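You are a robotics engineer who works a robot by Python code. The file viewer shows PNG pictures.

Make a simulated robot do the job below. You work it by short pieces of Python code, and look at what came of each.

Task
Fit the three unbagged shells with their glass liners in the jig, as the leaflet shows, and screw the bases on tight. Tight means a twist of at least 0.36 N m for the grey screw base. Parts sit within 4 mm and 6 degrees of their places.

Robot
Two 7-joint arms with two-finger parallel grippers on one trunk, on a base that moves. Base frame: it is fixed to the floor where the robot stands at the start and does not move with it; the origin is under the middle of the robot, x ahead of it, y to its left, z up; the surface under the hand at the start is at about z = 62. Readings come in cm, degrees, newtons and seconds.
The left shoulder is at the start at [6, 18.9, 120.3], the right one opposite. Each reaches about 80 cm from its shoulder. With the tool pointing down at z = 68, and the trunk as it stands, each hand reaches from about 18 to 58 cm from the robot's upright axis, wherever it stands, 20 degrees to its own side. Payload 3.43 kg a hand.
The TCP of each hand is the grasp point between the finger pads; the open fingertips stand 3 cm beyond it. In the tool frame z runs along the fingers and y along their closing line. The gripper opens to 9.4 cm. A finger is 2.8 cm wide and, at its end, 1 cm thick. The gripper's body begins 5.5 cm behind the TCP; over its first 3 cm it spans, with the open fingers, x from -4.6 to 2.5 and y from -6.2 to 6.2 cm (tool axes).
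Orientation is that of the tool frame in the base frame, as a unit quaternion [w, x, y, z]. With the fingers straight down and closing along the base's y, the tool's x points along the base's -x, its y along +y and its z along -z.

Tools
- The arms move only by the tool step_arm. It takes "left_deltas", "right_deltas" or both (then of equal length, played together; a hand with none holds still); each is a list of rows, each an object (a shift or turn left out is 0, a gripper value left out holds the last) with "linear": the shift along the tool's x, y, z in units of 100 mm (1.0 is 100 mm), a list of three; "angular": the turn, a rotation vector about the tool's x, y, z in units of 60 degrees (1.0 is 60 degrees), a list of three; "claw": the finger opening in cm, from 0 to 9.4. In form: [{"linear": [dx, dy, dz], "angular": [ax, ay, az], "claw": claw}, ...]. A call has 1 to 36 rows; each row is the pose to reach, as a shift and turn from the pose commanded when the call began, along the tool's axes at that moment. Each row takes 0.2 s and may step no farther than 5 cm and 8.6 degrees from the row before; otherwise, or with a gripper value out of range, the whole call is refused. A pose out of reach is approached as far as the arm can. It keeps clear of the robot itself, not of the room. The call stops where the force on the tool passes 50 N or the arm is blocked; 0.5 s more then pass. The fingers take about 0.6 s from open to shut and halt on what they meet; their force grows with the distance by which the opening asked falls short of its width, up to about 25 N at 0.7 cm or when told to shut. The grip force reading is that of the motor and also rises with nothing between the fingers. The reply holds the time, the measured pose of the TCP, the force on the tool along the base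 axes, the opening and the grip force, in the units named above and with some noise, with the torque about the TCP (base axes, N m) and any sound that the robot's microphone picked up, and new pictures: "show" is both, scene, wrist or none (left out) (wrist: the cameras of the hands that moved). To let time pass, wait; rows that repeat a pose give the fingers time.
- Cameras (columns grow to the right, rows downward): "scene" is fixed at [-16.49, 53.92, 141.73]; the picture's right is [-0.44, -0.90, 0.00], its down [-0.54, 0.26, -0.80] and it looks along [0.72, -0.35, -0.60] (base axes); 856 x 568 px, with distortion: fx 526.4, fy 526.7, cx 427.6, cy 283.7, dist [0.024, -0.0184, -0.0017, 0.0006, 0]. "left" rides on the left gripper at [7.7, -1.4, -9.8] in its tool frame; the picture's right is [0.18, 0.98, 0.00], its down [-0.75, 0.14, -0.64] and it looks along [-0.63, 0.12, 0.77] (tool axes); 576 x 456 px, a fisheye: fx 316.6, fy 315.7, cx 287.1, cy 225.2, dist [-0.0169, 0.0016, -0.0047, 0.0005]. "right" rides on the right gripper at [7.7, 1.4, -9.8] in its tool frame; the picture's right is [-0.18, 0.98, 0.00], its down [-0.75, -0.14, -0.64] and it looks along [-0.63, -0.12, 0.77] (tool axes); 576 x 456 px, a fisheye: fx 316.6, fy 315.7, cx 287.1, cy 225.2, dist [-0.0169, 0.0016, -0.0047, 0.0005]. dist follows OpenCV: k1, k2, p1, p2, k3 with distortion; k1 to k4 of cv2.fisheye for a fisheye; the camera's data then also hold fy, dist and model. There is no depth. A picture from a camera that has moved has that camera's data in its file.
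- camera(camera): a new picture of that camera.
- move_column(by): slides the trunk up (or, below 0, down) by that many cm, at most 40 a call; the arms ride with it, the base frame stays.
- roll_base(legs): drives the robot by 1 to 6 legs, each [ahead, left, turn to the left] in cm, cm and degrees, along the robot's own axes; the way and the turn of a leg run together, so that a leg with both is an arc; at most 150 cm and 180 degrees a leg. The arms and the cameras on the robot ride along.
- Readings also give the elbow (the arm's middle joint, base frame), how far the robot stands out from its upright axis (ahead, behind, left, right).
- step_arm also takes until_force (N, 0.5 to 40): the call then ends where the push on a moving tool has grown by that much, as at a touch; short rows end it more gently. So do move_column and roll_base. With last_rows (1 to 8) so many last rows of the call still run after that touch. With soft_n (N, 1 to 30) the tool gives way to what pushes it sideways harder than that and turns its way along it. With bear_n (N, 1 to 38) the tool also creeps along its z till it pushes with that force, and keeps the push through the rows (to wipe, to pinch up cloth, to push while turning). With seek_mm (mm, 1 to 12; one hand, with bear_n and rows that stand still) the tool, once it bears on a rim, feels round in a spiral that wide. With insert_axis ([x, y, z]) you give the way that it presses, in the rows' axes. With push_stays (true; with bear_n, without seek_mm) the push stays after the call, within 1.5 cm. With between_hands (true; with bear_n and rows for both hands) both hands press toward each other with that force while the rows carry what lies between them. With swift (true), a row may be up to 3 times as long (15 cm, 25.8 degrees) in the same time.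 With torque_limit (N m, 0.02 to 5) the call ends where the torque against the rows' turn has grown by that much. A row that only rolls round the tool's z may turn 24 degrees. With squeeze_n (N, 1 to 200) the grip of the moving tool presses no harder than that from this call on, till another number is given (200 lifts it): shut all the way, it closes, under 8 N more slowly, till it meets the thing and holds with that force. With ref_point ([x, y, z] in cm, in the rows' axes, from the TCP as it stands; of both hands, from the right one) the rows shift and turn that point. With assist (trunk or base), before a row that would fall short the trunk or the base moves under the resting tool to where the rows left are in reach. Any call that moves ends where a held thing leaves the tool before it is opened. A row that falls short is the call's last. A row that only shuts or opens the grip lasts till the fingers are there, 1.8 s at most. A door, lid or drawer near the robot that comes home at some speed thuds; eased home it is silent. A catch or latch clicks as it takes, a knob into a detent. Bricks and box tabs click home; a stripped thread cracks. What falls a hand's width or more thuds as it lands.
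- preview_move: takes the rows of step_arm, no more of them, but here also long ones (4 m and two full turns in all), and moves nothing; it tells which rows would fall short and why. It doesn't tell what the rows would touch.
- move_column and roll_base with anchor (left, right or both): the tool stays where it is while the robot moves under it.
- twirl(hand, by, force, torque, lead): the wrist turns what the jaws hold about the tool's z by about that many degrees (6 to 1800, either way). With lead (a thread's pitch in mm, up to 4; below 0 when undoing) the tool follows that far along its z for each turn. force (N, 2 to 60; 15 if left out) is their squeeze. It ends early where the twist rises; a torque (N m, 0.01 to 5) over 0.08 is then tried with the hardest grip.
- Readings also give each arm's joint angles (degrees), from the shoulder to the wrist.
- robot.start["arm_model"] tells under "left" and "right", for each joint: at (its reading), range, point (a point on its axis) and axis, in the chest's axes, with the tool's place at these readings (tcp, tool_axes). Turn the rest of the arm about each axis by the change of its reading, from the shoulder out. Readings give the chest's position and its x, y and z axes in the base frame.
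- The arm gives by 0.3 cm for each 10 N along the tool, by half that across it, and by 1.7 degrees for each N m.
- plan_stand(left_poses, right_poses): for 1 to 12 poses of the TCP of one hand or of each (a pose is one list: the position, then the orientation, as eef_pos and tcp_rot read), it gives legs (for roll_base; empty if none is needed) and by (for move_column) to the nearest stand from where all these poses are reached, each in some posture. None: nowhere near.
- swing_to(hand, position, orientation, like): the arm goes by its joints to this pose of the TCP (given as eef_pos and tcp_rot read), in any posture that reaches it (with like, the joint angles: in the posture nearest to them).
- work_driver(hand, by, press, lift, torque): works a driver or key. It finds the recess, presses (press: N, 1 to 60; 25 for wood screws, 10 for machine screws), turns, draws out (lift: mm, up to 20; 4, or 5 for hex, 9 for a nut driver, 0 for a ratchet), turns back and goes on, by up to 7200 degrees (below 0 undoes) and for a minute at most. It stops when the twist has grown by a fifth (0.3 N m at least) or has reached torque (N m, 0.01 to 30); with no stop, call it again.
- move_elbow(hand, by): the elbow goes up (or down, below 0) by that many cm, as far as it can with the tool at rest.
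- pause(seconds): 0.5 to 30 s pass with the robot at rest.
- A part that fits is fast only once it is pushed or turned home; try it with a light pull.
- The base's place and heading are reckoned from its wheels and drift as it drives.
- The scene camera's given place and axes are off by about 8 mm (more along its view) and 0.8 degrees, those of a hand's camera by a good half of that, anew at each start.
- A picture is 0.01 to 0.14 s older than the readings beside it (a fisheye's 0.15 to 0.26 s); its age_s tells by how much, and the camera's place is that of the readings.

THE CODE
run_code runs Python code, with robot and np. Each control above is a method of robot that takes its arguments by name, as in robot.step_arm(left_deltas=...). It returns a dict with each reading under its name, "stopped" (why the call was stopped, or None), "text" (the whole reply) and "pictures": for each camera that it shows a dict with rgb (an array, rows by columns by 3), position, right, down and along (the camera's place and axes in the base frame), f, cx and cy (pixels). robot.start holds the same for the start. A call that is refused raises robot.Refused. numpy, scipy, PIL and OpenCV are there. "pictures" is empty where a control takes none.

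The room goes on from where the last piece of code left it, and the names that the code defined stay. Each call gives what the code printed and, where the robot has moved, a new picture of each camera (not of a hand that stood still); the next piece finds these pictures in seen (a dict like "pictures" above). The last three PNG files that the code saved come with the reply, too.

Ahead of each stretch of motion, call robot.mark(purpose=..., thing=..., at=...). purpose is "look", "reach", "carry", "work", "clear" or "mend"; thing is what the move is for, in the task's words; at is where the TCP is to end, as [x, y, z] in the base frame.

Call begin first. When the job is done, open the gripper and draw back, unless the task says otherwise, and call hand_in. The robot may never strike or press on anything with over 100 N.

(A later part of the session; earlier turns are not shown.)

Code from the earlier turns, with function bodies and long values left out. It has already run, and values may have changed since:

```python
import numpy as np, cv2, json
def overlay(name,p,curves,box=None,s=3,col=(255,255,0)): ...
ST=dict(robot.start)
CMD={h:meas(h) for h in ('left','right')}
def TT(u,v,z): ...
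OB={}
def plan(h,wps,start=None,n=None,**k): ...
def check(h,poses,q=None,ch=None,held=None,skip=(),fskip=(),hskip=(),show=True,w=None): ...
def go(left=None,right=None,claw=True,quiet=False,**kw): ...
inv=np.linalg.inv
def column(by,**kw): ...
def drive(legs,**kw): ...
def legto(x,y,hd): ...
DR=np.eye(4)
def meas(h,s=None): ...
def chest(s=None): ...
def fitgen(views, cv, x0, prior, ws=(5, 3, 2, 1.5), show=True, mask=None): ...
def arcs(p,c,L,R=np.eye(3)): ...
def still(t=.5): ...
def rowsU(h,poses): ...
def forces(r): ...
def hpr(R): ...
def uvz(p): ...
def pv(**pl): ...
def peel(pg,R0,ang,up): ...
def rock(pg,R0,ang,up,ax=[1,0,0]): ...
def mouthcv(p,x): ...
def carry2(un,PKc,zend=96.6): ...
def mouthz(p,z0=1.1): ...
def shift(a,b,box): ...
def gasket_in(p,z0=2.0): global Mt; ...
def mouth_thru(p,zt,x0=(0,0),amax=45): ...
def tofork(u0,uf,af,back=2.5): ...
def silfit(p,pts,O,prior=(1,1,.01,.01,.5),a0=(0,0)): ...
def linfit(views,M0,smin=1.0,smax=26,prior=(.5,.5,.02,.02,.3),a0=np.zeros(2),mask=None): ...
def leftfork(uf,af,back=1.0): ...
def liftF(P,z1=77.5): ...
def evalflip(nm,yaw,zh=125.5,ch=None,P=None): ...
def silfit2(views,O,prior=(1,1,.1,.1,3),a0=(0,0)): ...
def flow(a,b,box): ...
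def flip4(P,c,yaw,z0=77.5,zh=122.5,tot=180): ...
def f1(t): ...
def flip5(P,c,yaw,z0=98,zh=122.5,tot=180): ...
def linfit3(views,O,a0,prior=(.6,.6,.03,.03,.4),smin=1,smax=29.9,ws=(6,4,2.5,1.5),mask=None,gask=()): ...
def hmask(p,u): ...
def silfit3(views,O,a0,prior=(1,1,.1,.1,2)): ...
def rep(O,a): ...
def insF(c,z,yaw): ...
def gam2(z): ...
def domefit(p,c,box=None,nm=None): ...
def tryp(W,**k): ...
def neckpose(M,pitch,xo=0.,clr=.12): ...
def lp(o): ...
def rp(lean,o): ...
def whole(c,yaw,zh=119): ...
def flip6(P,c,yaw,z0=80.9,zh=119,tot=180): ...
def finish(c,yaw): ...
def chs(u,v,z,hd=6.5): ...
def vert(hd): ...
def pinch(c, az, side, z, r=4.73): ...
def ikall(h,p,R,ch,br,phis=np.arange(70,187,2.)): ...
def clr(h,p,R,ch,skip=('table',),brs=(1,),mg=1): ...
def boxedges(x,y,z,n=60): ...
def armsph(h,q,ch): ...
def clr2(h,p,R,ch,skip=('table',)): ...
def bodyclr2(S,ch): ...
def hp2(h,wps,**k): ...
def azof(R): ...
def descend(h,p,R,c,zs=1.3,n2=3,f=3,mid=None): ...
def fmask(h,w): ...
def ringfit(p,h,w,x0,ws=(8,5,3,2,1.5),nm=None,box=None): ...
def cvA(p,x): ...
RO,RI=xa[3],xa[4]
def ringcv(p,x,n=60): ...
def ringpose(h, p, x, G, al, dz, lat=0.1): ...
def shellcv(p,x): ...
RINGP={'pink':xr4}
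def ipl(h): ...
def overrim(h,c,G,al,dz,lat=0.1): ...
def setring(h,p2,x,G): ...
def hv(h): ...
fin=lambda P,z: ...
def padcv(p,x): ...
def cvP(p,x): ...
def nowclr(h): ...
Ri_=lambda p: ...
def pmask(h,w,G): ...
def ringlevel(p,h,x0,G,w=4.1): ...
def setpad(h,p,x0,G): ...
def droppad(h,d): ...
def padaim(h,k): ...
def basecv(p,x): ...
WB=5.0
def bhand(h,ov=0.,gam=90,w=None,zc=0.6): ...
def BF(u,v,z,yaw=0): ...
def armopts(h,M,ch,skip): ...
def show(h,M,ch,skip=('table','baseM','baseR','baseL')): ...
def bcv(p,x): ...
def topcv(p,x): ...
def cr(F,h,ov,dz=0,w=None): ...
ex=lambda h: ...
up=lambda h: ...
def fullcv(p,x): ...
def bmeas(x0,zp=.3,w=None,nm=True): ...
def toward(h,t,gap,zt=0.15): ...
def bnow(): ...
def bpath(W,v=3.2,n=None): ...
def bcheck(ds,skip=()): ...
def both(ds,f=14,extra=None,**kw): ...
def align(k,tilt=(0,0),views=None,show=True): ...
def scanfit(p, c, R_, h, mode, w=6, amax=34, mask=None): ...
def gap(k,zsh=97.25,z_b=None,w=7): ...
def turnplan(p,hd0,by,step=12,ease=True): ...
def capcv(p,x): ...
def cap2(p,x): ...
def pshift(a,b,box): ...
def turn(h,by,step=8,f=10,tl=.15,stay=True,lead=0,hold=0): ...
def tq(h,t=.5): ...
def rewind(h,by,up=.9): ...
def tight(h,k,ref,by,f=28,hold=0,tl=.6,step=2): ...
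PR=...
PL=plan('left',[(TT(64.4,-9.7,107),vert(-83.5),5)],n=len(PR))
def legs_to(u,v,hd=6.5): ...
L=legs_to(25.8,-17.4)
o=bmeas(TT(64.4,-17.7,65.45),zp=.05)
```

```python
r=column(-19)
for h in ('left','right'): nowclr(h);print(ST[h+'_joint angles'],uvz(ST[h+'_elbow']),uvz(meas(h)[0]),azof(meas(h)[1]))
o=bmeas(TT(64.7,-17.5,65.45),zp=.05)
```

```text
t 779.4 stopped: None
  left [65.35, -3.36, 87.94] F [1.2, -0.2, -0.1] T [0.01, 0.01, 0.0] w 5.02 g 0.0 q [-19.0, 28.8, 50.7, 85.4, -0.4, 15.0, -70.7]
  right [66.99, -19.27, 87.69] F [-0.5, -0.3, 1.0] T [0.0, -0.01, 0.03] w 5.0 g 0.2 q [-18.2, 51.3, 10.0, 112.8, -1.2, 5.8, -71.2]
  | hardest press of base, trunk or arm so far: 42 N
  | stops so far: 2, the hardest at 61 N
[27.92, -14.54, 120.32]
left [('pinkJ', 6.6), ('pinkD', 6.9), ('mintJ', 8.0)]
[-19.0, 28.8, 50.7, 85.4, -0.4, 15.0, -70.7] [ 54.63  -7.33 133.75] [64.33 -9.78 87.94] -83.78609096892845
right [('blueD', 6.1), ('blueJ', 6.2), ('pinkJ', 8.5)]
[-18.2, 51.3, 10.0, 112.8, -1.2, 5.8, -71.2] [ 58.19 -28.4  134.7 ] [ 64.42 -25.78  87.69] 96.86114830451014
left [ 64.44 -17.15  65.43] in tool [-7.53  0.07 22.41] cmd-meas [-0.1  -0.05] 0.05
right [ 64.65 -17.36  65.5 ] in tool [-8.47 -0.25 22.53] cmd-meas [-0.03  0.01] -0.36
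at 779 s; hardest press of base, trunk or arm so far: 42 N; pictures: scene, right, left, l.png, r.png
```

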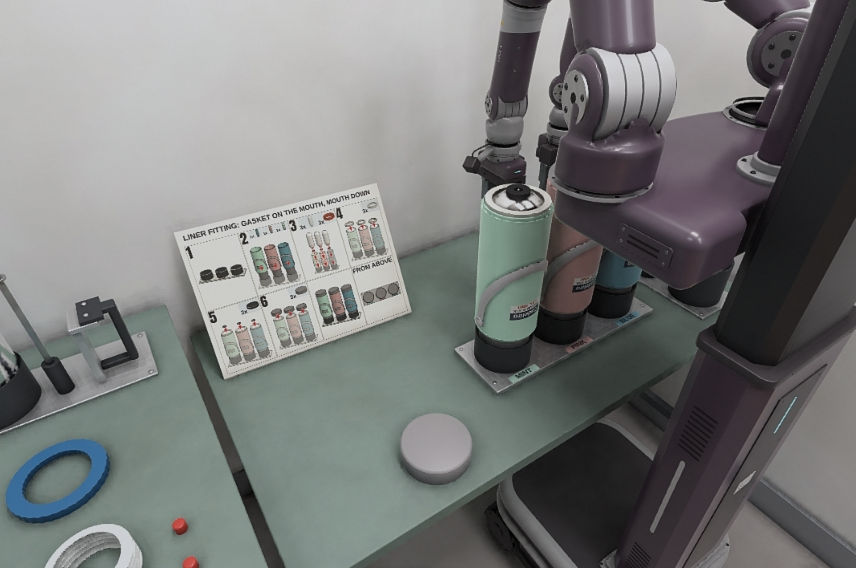

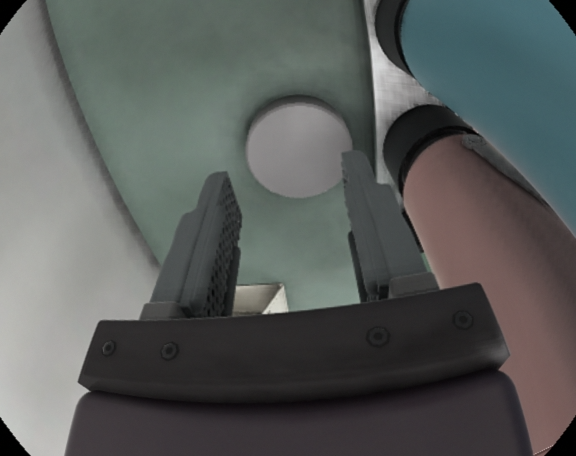

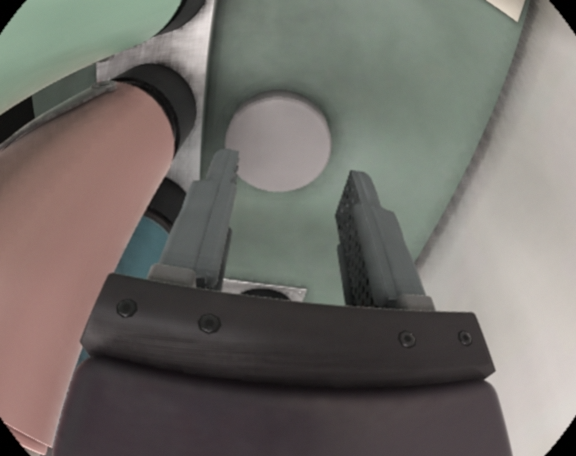

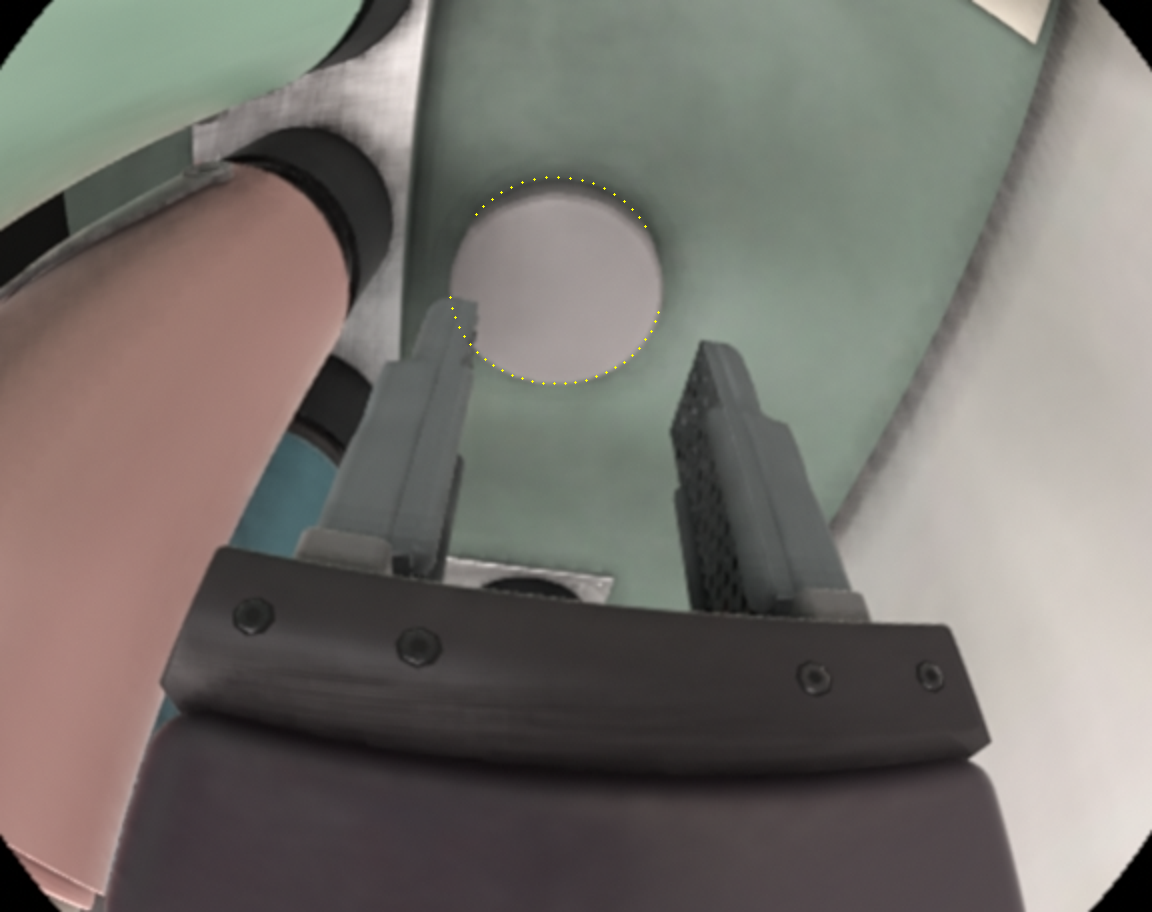

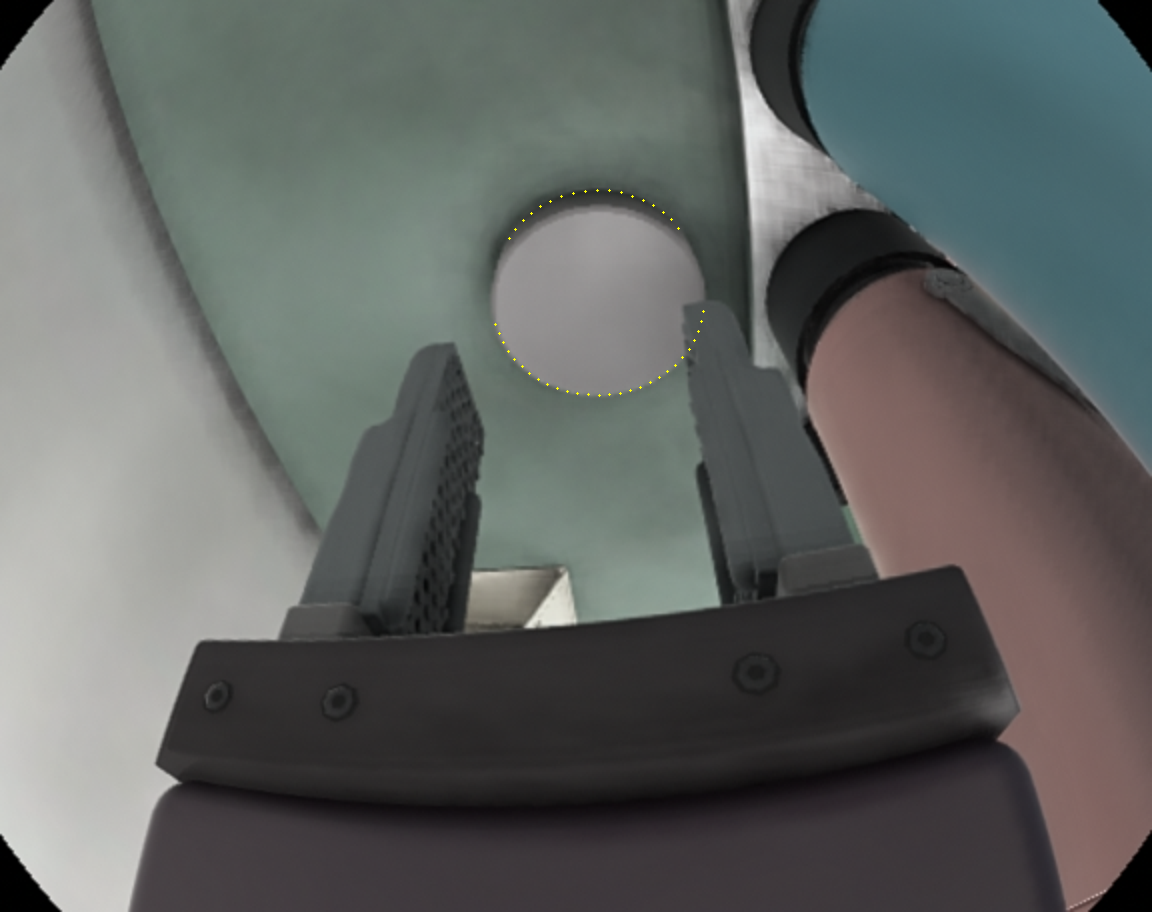

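```python
F=BF(64.55,-17.25,62)
PL=plan('left',[cr(F,'left',-.8,7),cr(F,'left',-.7,1.0)],v=3.4);PR=plan('right',[cr(F,'right',-.8,7),cr(F,'right',-.7,1.0)],n=len(PL))
check('left',PL,skip=('table',));check('right',PR,skip=('table',))
t=robot.preview_move(left_deltas=rowsU('left',PL),right_deltas=rowsU('right',PR))['text'];print(t)
if 'every row' in t:
    r=go(left=PL,right=PR)
    for h in ('left','right'): nowclr(h);print(uvz(meas(h)[0]),uvz(CMD[h][0]))
    print(uvz(chest()[0]))
    o=bmeas(TT(64.55,-17.25,65.45),zp=.1)
```

```text
left n 9 ikerr 0.02 qend [-19.  75.  45.  51.  -0.   8. -71.] qmin [-19.  31.  45.  51.  -0.   8. -71.] qmax [-19.  75.  52.  84.  -0.  14. -71.] 
    [(('fing', 'baseM'), (1.0, 8)), (('body', 'pinkJ'), (3.1, 2)), (('body', 'pinkD'), (4.2, 0)), (('body', 'mintJ'), (4.6, 2)), (('body', 'cupP'), (4.8, 8))]
right n 9 ikerr 0.02 qend [-19.  90.  10.  79.  -0.   1. -71.] qmin [-19.  53.  10.  79.  -1.  -1. -72.] qmax [-18.  90.  12. 111.  -0.   5. -71.] 
    [(('fing', 'baseM'), (0.2, 8)), (('body', 'blueJ'), (2.9, 2)), (('body', 'blueD'), (3.6, 0)), (('body', 'cupB'), (4.7, 8)), (('body', 'pinkJ'), (4.9, 8))]
every row is in reach
t 782.4 stopped: None
  left [65.72, -2.88, 66.63] F [-0.4, -0.2, -0.1] T [0.03, 0.01, 0.01] w 5.02 g 0.0 q [-18.4, 71.2, 46.3, 55.0, -0.9, 7.3, -70.8]
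  right [67.16, -18.22, 66.76] F [0.9, 0.0, 0.5] T [-0.01, 0.01, -0.05] w 5.0 g 0.1 q [-19.5, 83.8, 15.9, 79.7, -4.7, 0.1, -66.0]
  | left joints allow a turn about the tool's z of: [100.0, -240.0]
  | right joints allow a turn about the tool's z of: [360.0, -260.0]
  | hardest press of base, trunk or arm so far: 42 N
  | stops so far: 2, the hardest at 61 N
left [('pinkJ', 5.7), ('pinkD', 6.4), ('mintJ', 6.8)]
[64.74 -9.34 66.63] [64.55 -9.61 66.6 ]
right [('blueJ', 5.5), ('blueD', 6.8), ('pinkJ', 6.9)]
[ 64.69 -24.75  66.76] [ 64.55 -24.89  66.6 ]
[ 26.05 -17.18 118.86]
left [ 64.55 -17.25  65.45] in tool [-7.83 -0.21  1.04] cmd-meas [-0.23 -0.18] 0.08
right [ 64.55 -17.25  65.45] in tool [-7.53  0.22  1.51] cmd-meas [-0.19 -0.11] -0.35
at 782 s; hardest press of base, trunk or arm so far: 42 N; pictures: scene, right, left, l.png, r.png
```

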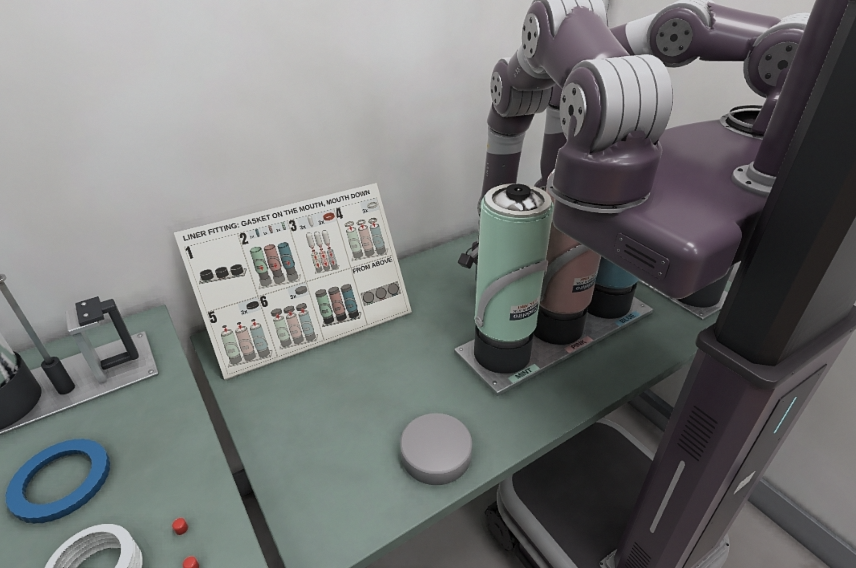

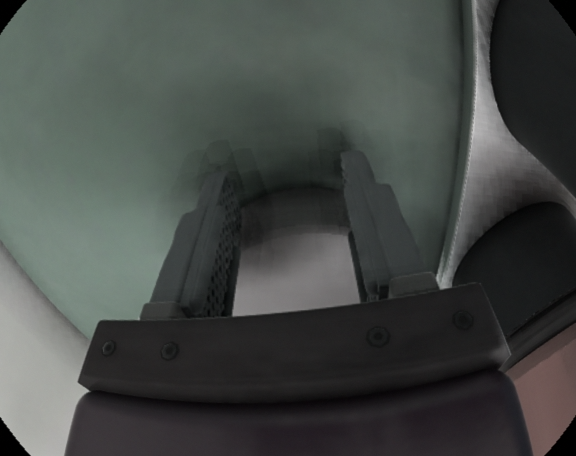

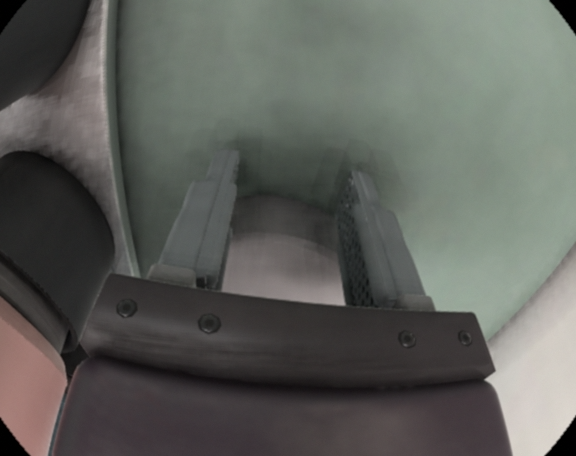

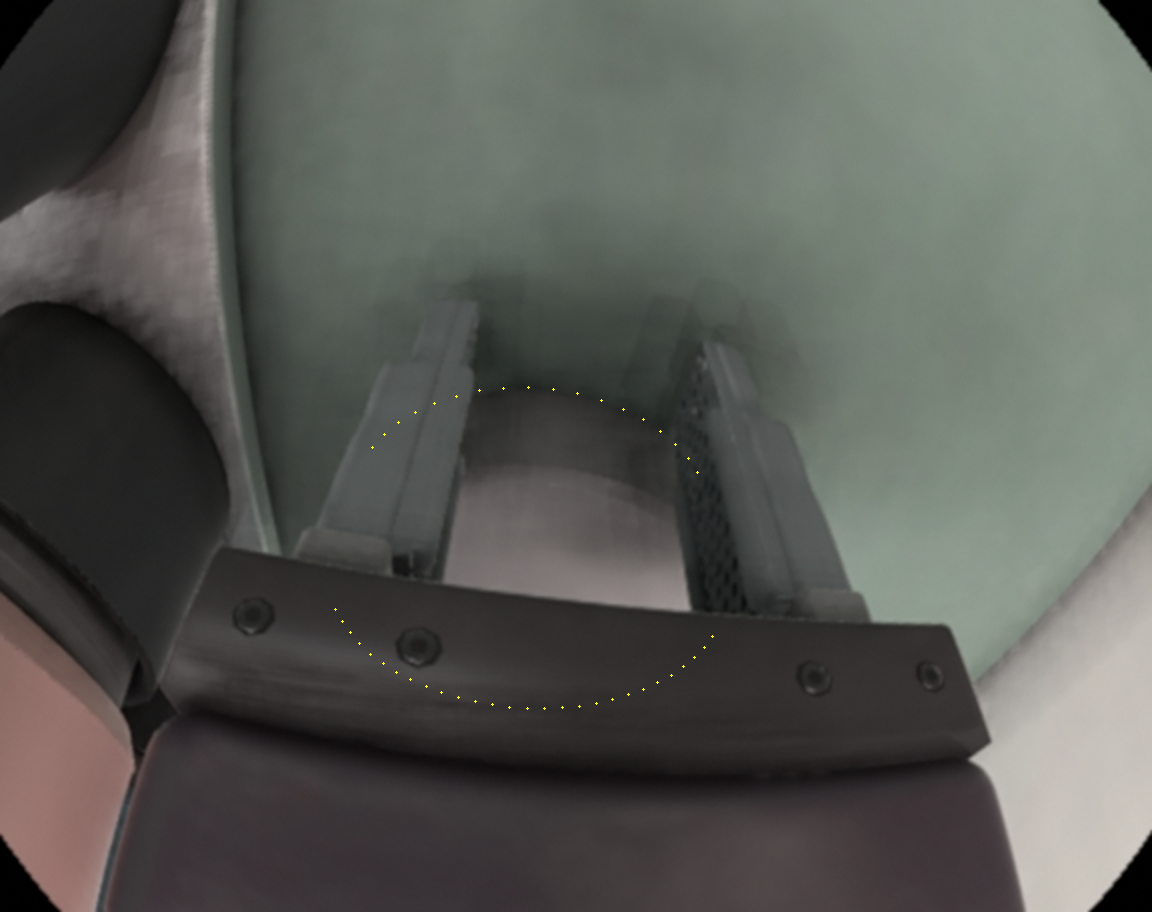

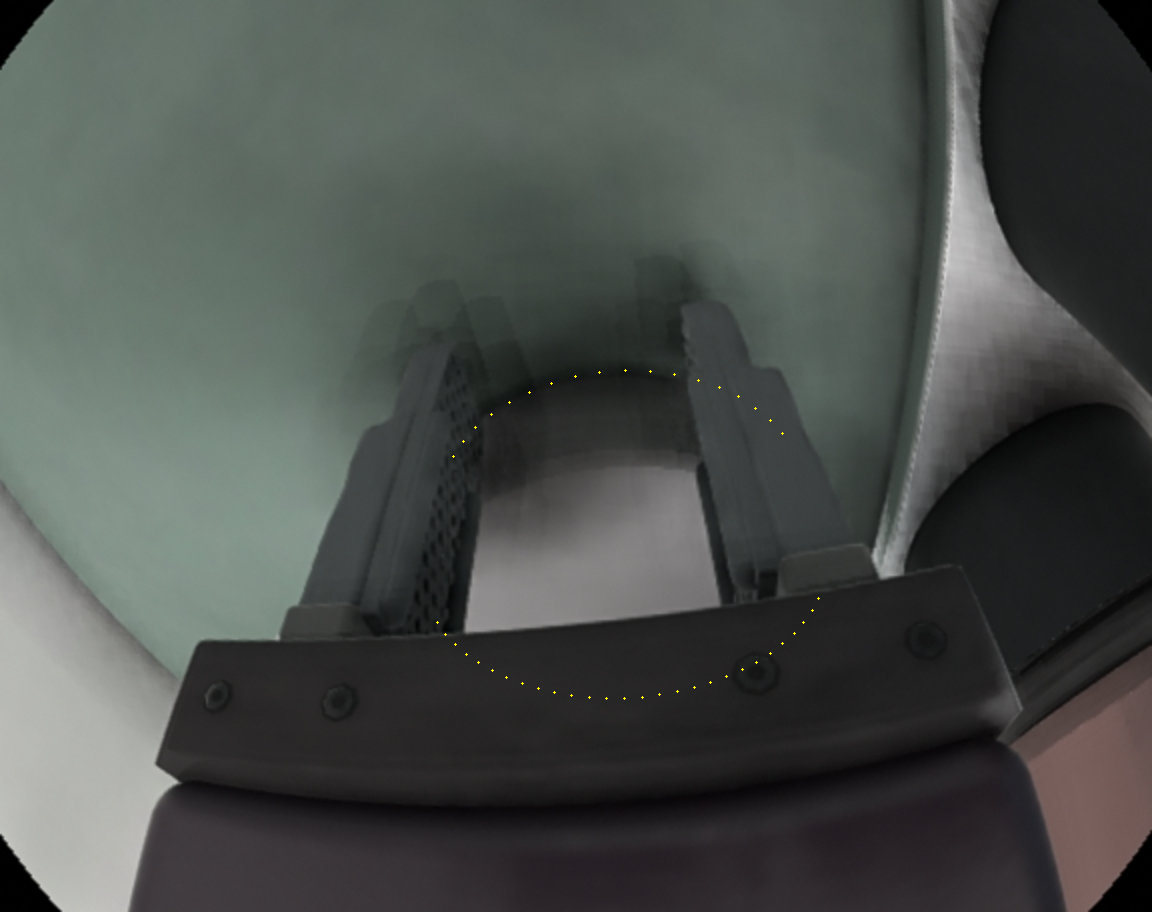

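```python
pl=toward('left',np.array([-7.83,-.15,1.08]),.12);prr=toward('right',np.array([-7.53,.15,1.38]),.12);print(uvz(pl),uvz(prr))
mid=lambda h,p,s:(CMD[h][0]+(p-CMD[h][0])*s,CMD[h][1],5)
r=go(left=[mid('left',pl,.6),mid('left',pl,1)],right=[mid('right',prr,.6),mid('right',prr,1)],until_force=8)
if not r['stopped']:
    r=both([np.zeros(3)]*6,f=12);forces(r)
    print(uvz(meas('left')[0]),uvz(meas('right')[0]),uvz(bnow()))
```

```text
[ 64.4  -10.38  65.67] [ 64.4  -24.42  65.37]
t 783.4 stopped: None
  left [65.54, -3.73, 65.61] F [0.0, -0.1, -0.3] T [-0.01, 0.04, 0.03] w 5.02 g 0.1 q [-19.7, 73.9, 45.1, 53.0, -1.0, 7.9, -69.4]
  right [66.91, -17.84, 65.46] F [-0.1, 0.3, -0.4] T [0.0, -0.02, -0.02] w 5.0 g 0.0 q [-20.3, 87.1, 15.0, 76.8, -3.7, 0.9, -66.2]
  | left joints allow a turn about the tool's z of: [100.0, -240.0]
  | right joints allow a turn about the tool's z of: [360.0, -260.0]
  | hardest press of base, trunk or arm so far: 42 N
  | stops so far: 2, the hardest at 61 N
t 785.0 stopped: None
  left [65.44, -3.96, 65.67] F [-1.5, 12.8, 2.1] T [0.13, -0.06, 0.15] w 5.02 g 0.4 q [-20.1, 74.1, 45.0, 52.9, -2.0, 8.2, -67.7]
  right [66.75, -17.48, 65.5] F [1.3, -13.3, 0.8] T [-0.2, -0.08, -0.18] w 5.01 g 0.2 q [-20.6, 87.2, 14.7, 76.8, -3.5, 1.2, -65.7]
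  | left joints allow a turn about the tool's z of: [100.0, -240.0]
  | right joints allow a turn about the tool's z of: [360.0, -260.0]
  | hardest press of base, trunk or arm so far: 42 N
  | stops so far: 2, the hardest at 61 N
left F uvz [0.2 9.2 0.7] T [ 0.12 -0.07  0.15] w 5.02 g 0.4 dev [0. 0. 0.]
right F uvz [-0.1 -9.2  0.8] T [-0.21 -0.06 -0.18] w 5.01 g 0.2 dev [0. 0. 0.]
[ 64.36 -10.39  65.67] [ 64.35 -23.97  65.5 ] [ 64.37 -17.17  61.91]
at 785 s; hardest press of base, trunk or arm so far: 42 N; pictures: scene, right, left
```

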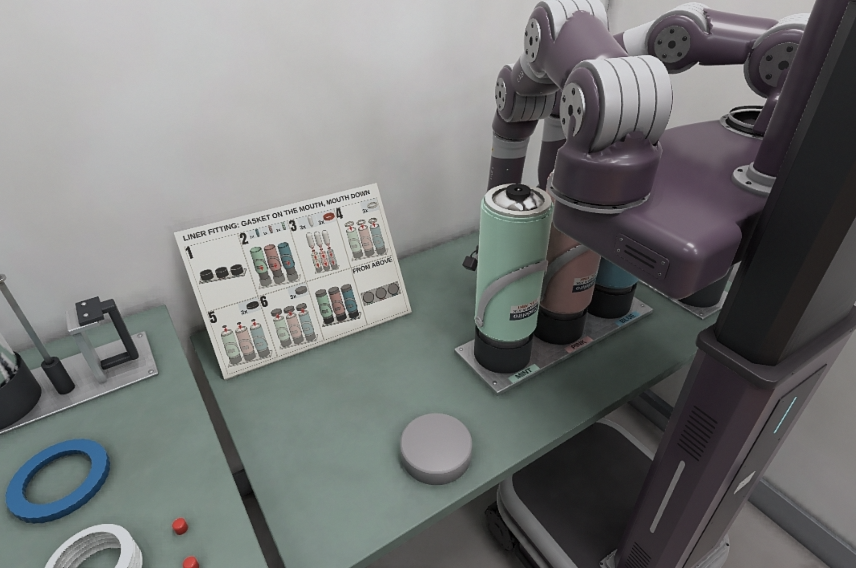

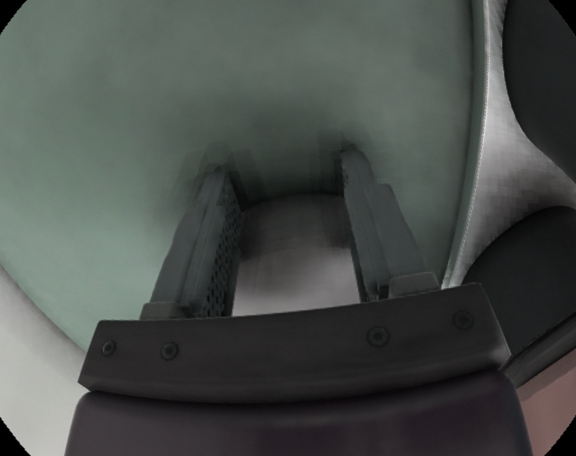

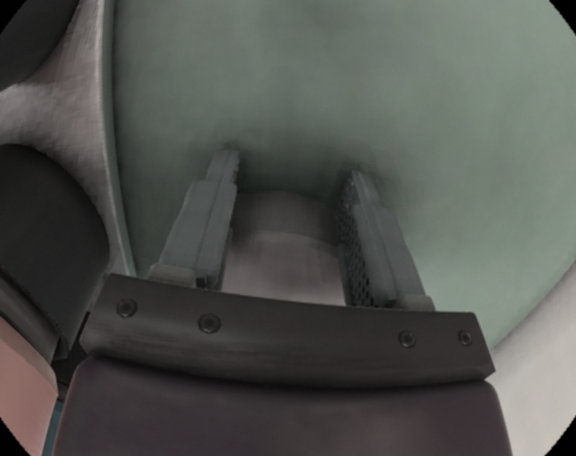

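```python
robot.mark(purpose='carry',thing='grey screw base onto the pink shell',at=[float(x) for x in TT(48.6,-22.3,101.7)])
RC={h:CMD[h][1] for h in CMD}
r=both([np.array([0,0,z]) for z in (.15,.5,1.0)],f=15)
r=column(7)
for h in CMD: CMD[h]=(meas(h)[0],RC[h])
r=still(.5);forces(r);print(uvz(meas('left')[0]),uvz(meas('right')[0]),uvz(bnow()))
```

```text
t 786.0 stopped: None
  left [65.41, -3.85, 66.47] F [-2.6, 16.0, 0.4] T [0.18, -0.01, 0.1] w 5.02 g 0.0 q [-20.3, 71.7, 45.8, 54.6, -2.8, 8.2, -66.8]
  right [66.76, -17.77, 66.39] F [3.0, -14.8, -1.0] T [-0.18, -0.03, -0.22] w 5.01 g 0.3 q [-20.6, 85.4, 14.9, 78.8, -2.4, 1.0, -66.6]
  | left joints allow a turn about the tool's z of: [100.0, -240.0]
  | right joints allow a turn about the tool's z of: [360.0, -260.0]
  | hardest press of base, trunk or arm so far: 42 N
  | stops so far: 2, the hardest at 61 N
t 787.4 stopped: None
  left [65.4, -3.88, 73.51] F [-3.2, 14.4, 0.2] T [0.19, 0.01, 0.13] w 5.05 g 0.5 q [-20.3, 70.9, 46.3, 54.8, -2.9, 8.2, -66.7]
  right [66.85, -17.61, 73.34] F [1.0, -14.5, -0.7] T [-0.22, -0.03, -0.19] w 5.01 g 0.2 q [-20.6, 84.0, 16.8, 78.0, -2.4, 1.3, -66.8]
  | hardest press of base, trunk or arm so far: 42 N
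  | stops so far: 2, the hardest at 61 N
[28.05, -14.62, 125.48]
left F uvz [-0.1 14.4  0.6] T [ 0.19 -0.03  0.15] w 5.05 g 0.9 dev [-0.04  0.01  0.03]
right F uvz [  0.2 -14.6  -0.6] T [-0.18  0.02 -0.17] w 5.01 g 0.6 dev [-0.19  0.04 -0.09]
[ 64.29 -10.29  73.54] [ 64.25 -24.07  73.25] [ 64.27 -17.17  69.71]
at 788 s; hardest press of base, trunk or arm so far: 42 N; pictures: scene, right, left
```

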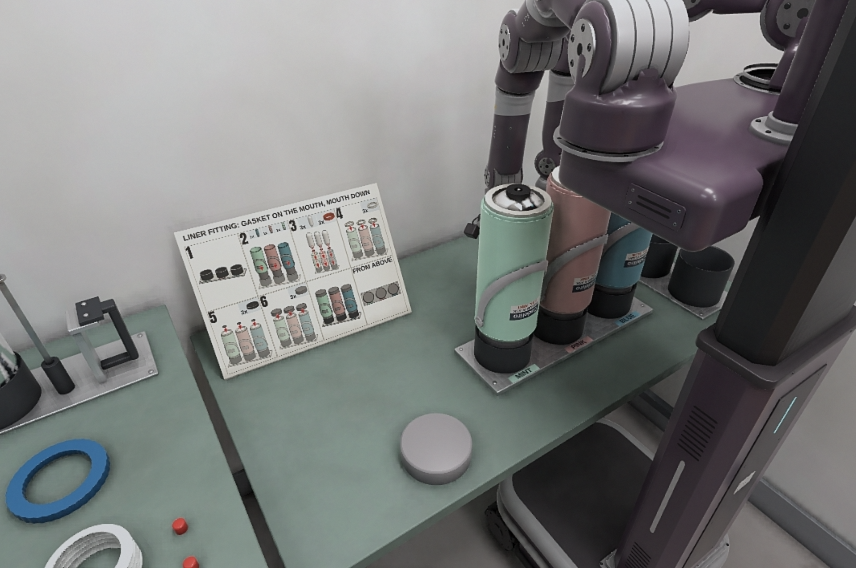

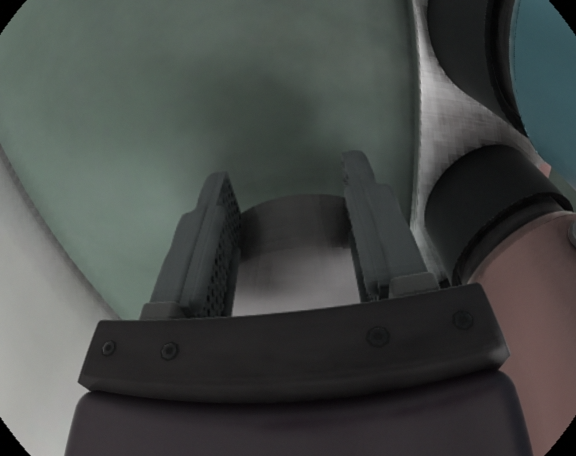

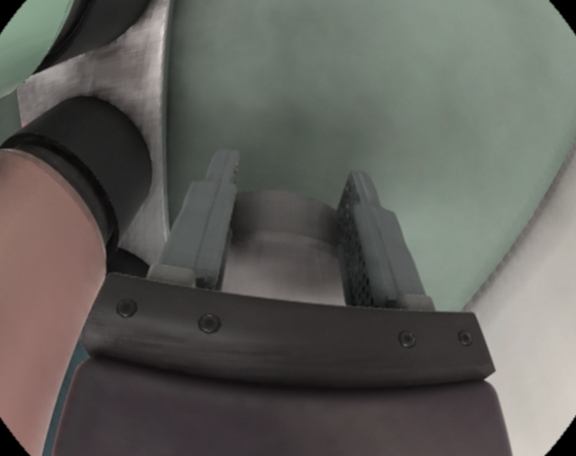

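```python
OB.pop('baseM',None)
ds=bpath([TT(64.2,-17.1,90),TT(63.6,-16.9,101),TT(59.5,-16.4,104.6),TT(48.65,-15.4,104.5)],v=3.2)
if bcheck(ds):
    r=both(ds,f=15);print(uvz(bnow()),uvz(chest()[0]));print(uvz(meas('left')[0]),uvz(meas('right')[0]))
```

```text
left n 17 ikerr 0.00 qend [-31. -18.  48. 128.  -0.  22. -59.] qmin [-31. -18.  44.  57.  -0.   7. -70.] qmax [-20.  68.  52. 128.  -0.  31. -59.] 
    [(('body', 'pinkJ'), (2.8, 2)), (('held', 'pinkJ'), (2.8, 5)), (('held', 'pinkD'), (3.8, 9)), (('body', 'pinkD'), (4.0, 6)), (('held', 'cupP'), (4.1, 0))]
right n 17 ikerr 0.02 qend [-40.  10.  15. 142.  -0.  13. -51.] qmin [-40.  10.  10.  80.  -2.   1. -69.] qmax [-21.  82.  18. 142.  -0.  24. -51.] 
    [(('held', 'pinkJ'), (2.9, 5)), (('body', 'blueJ'), (3.2, 0)), (('fing', 'blueD'), (3.9, 14)), (('held', 'pinkD'), (3.9, 14)), (('body', 'blueD'), (4.0, 6))]
every row is in reach 17
t 791.7 stopped: None
  left [49.67, -3.74, 108.37] F [-4.3, 13.7, -0.6] T [0.15, -0.03, -0.08] w 5.07 g 2.3 q [-31.4, -16.6, 47.4, 127.3, -1.1, 22.3, -57.4]
  right [50.92, -17.54, 108.12] F [2.8, -15.0, -1.4] T [-0.15, 0.0, -0.21] w 5.06 g 1.2 q [-39.8, 7.6, 18.0, 140.5, -1.5, 14.0, -48.4]
  | left joints allow a turn about the tool's z of: [110.0, -230.0]
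  | right joints allow a turn about the tool's z of: [220.0, -120.0]
  | hardest press of base, trunk or arm so far: 42 N
  | stops so far: 2, the hardest at 61 N
[ 48.66 -15.56 104.54] [ 25.8  -17.22 125.51]
[ 48.68  -8.64 108.37] [ 48.59 -22.5  108.12]
at 792 s; hardest press of base, trunk or arm so far: 42 N; pictures: scene, right, left
```

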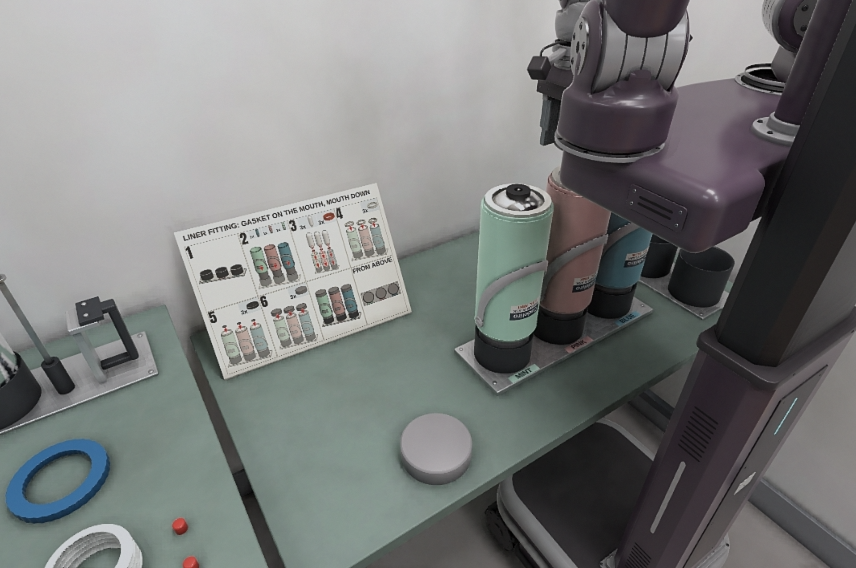

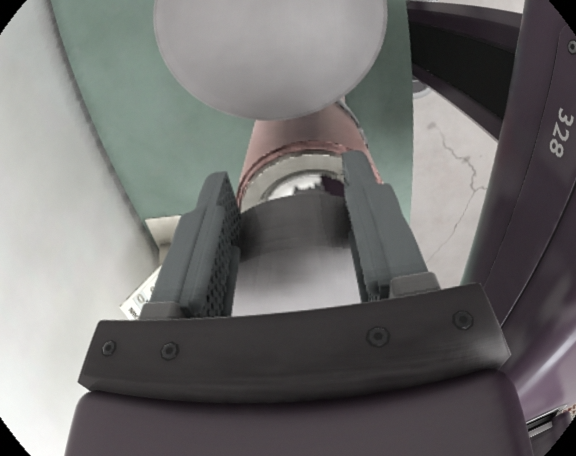

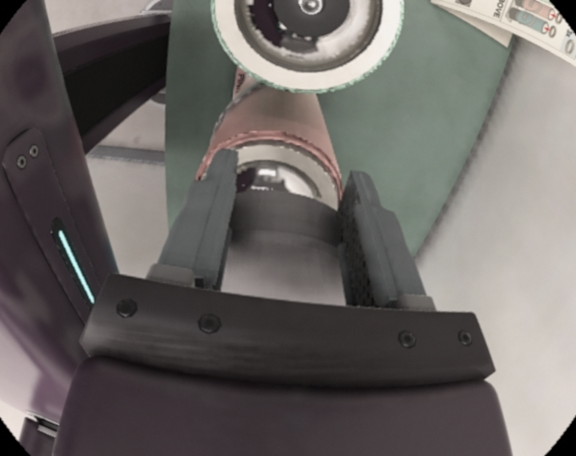

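```python
o=align('pink');r=still(.5);forces(r)
```

```text
left ring [ 48.2  -15.28  98.8 ] base [ 48.4  -15.62 104.57] in tool [-6.95 -0.34  3.7 ] ring-base [-0.2   0.34 -5.76]
right ring [ 48.27 -15.05  98.8 ] base [ 48.8  -15.23 104.69] in tool [-7.22 -0.01  3.7 ] ring-base [-0.53  0.18 -5.89]
left F uvz [-1.9 14.2 -0.2] T [ 0.18 -0.02 -0.08] w 5.07 g 1.8 dev [-0.   -0.01  0.  ]
right F uvz [  2.  -14.5  -0. ] T [-0.2   0.05 -0.19] w 5.06 g 1.6 dev [-0.   -0.01  0.  ]
at 792 s; hardest press of base, trunk or arm so far: 42 N; pictures: scene, l.png, r.png
```

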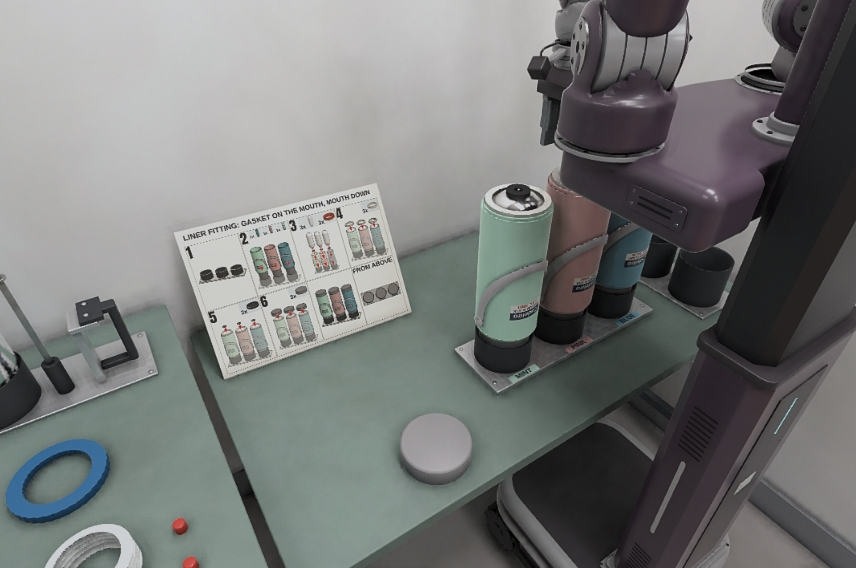

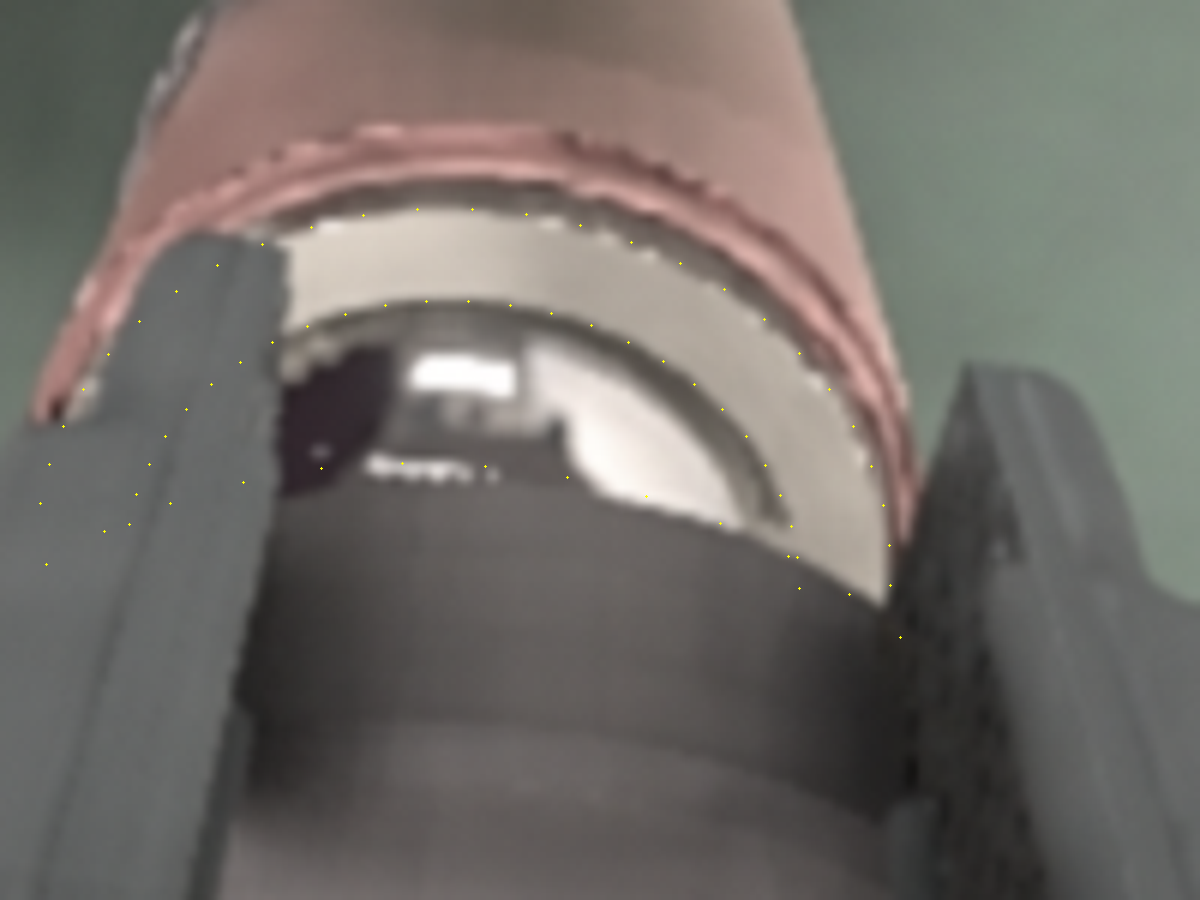

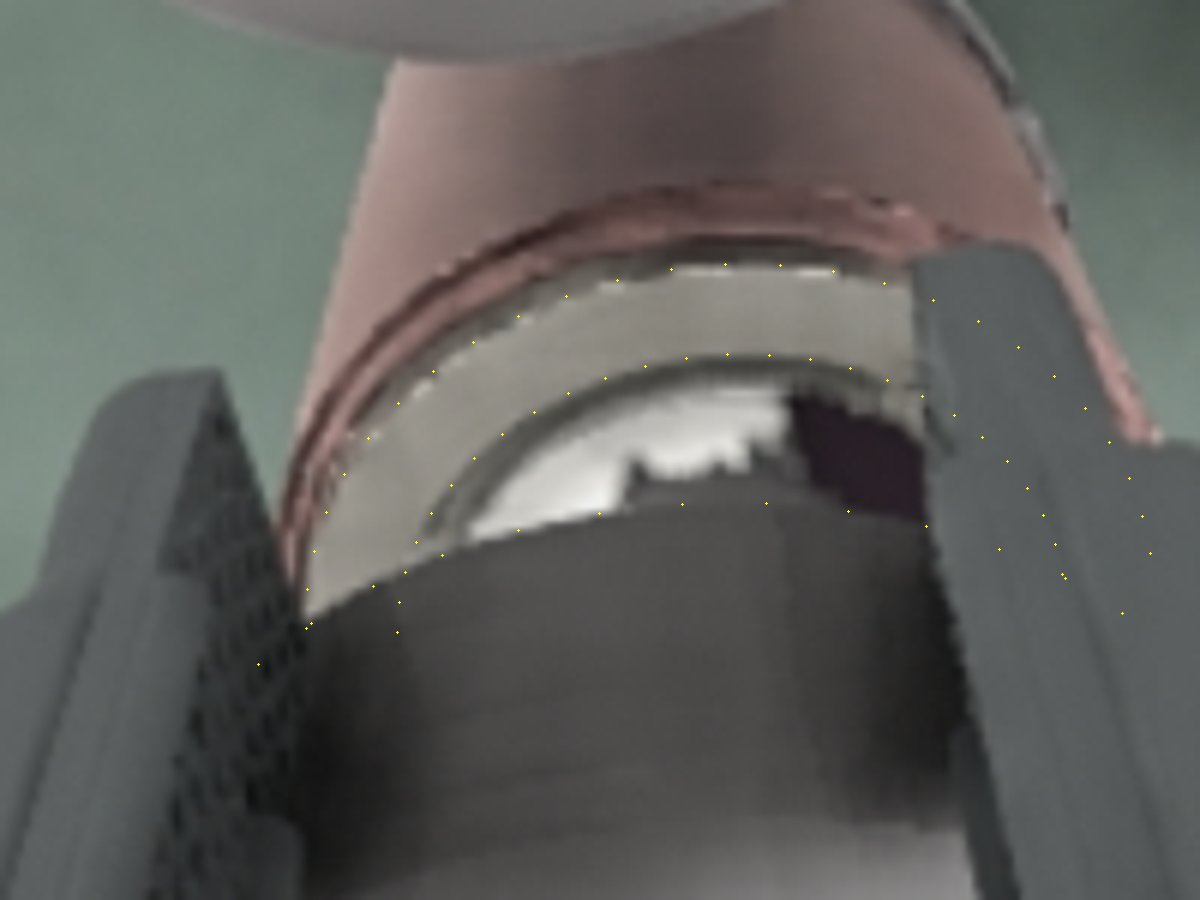

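```python
d=TT(-.37,.28,-5.0)
ds=[d*np.array([a,a,b]) for a,b in ((.4,.1),(.9,.35),(1,.65),(1,.9),(1,1))]
r=both(ds,f=15);print(uvz(bnow()),uvz(meas('left')[0]),uvz(meas('right')[0]))
g=gap('pink');print(uvz(g))
```

```text
t 793.7 stopped: None
  left [49.33, -3.47, 103.29] F [-3.1, 16.2, -0.5] T [0.17, -0.01, 0.0] w 5.07 g 0.9 q [-31.4, -9.6, 55.5, 123.6, -1.6, 11.3, -56.9]
  right [50.65, -17.16, 103.14] F [2.3, -17.1, -1.0] T [-0.17, -0.04, -0.24] w 5.06 g 1.3 q [-40.9, 15.9, 25.2, 136.8, -3.2, 2.6, -45.7]
  | left joints allow a turn about the tool's z of: [110.0, -20.0]
  | right joints allow a turn about the tool's z of: [20.0, -220.0]
  | hardest press of base, trunk or arm so far: 42 N
  | stops so far: 2, the hardest at 61 N
[ 48.37 -15.21  99.5 ] [ 48.37  -8.34 103.29] [ 48.36 -22.09 103.14]
left shell [ 48.65 -15.64  97.25] base [ 48.17 -15.49  99.39] shell-base [ 0.48 -0.16 -2.14]
right shell [ 49.13 -15.36  97.25] base [ 48.14 -15.01  99.5 ] shell-base [ 1.   -0.34 -2.25]
[ 0.74 -0.25 -2.19]
at 794 s; hardest press of base, trunk or arm so far: 42 N; pictures: scene, right, left, l.png, r.png
```

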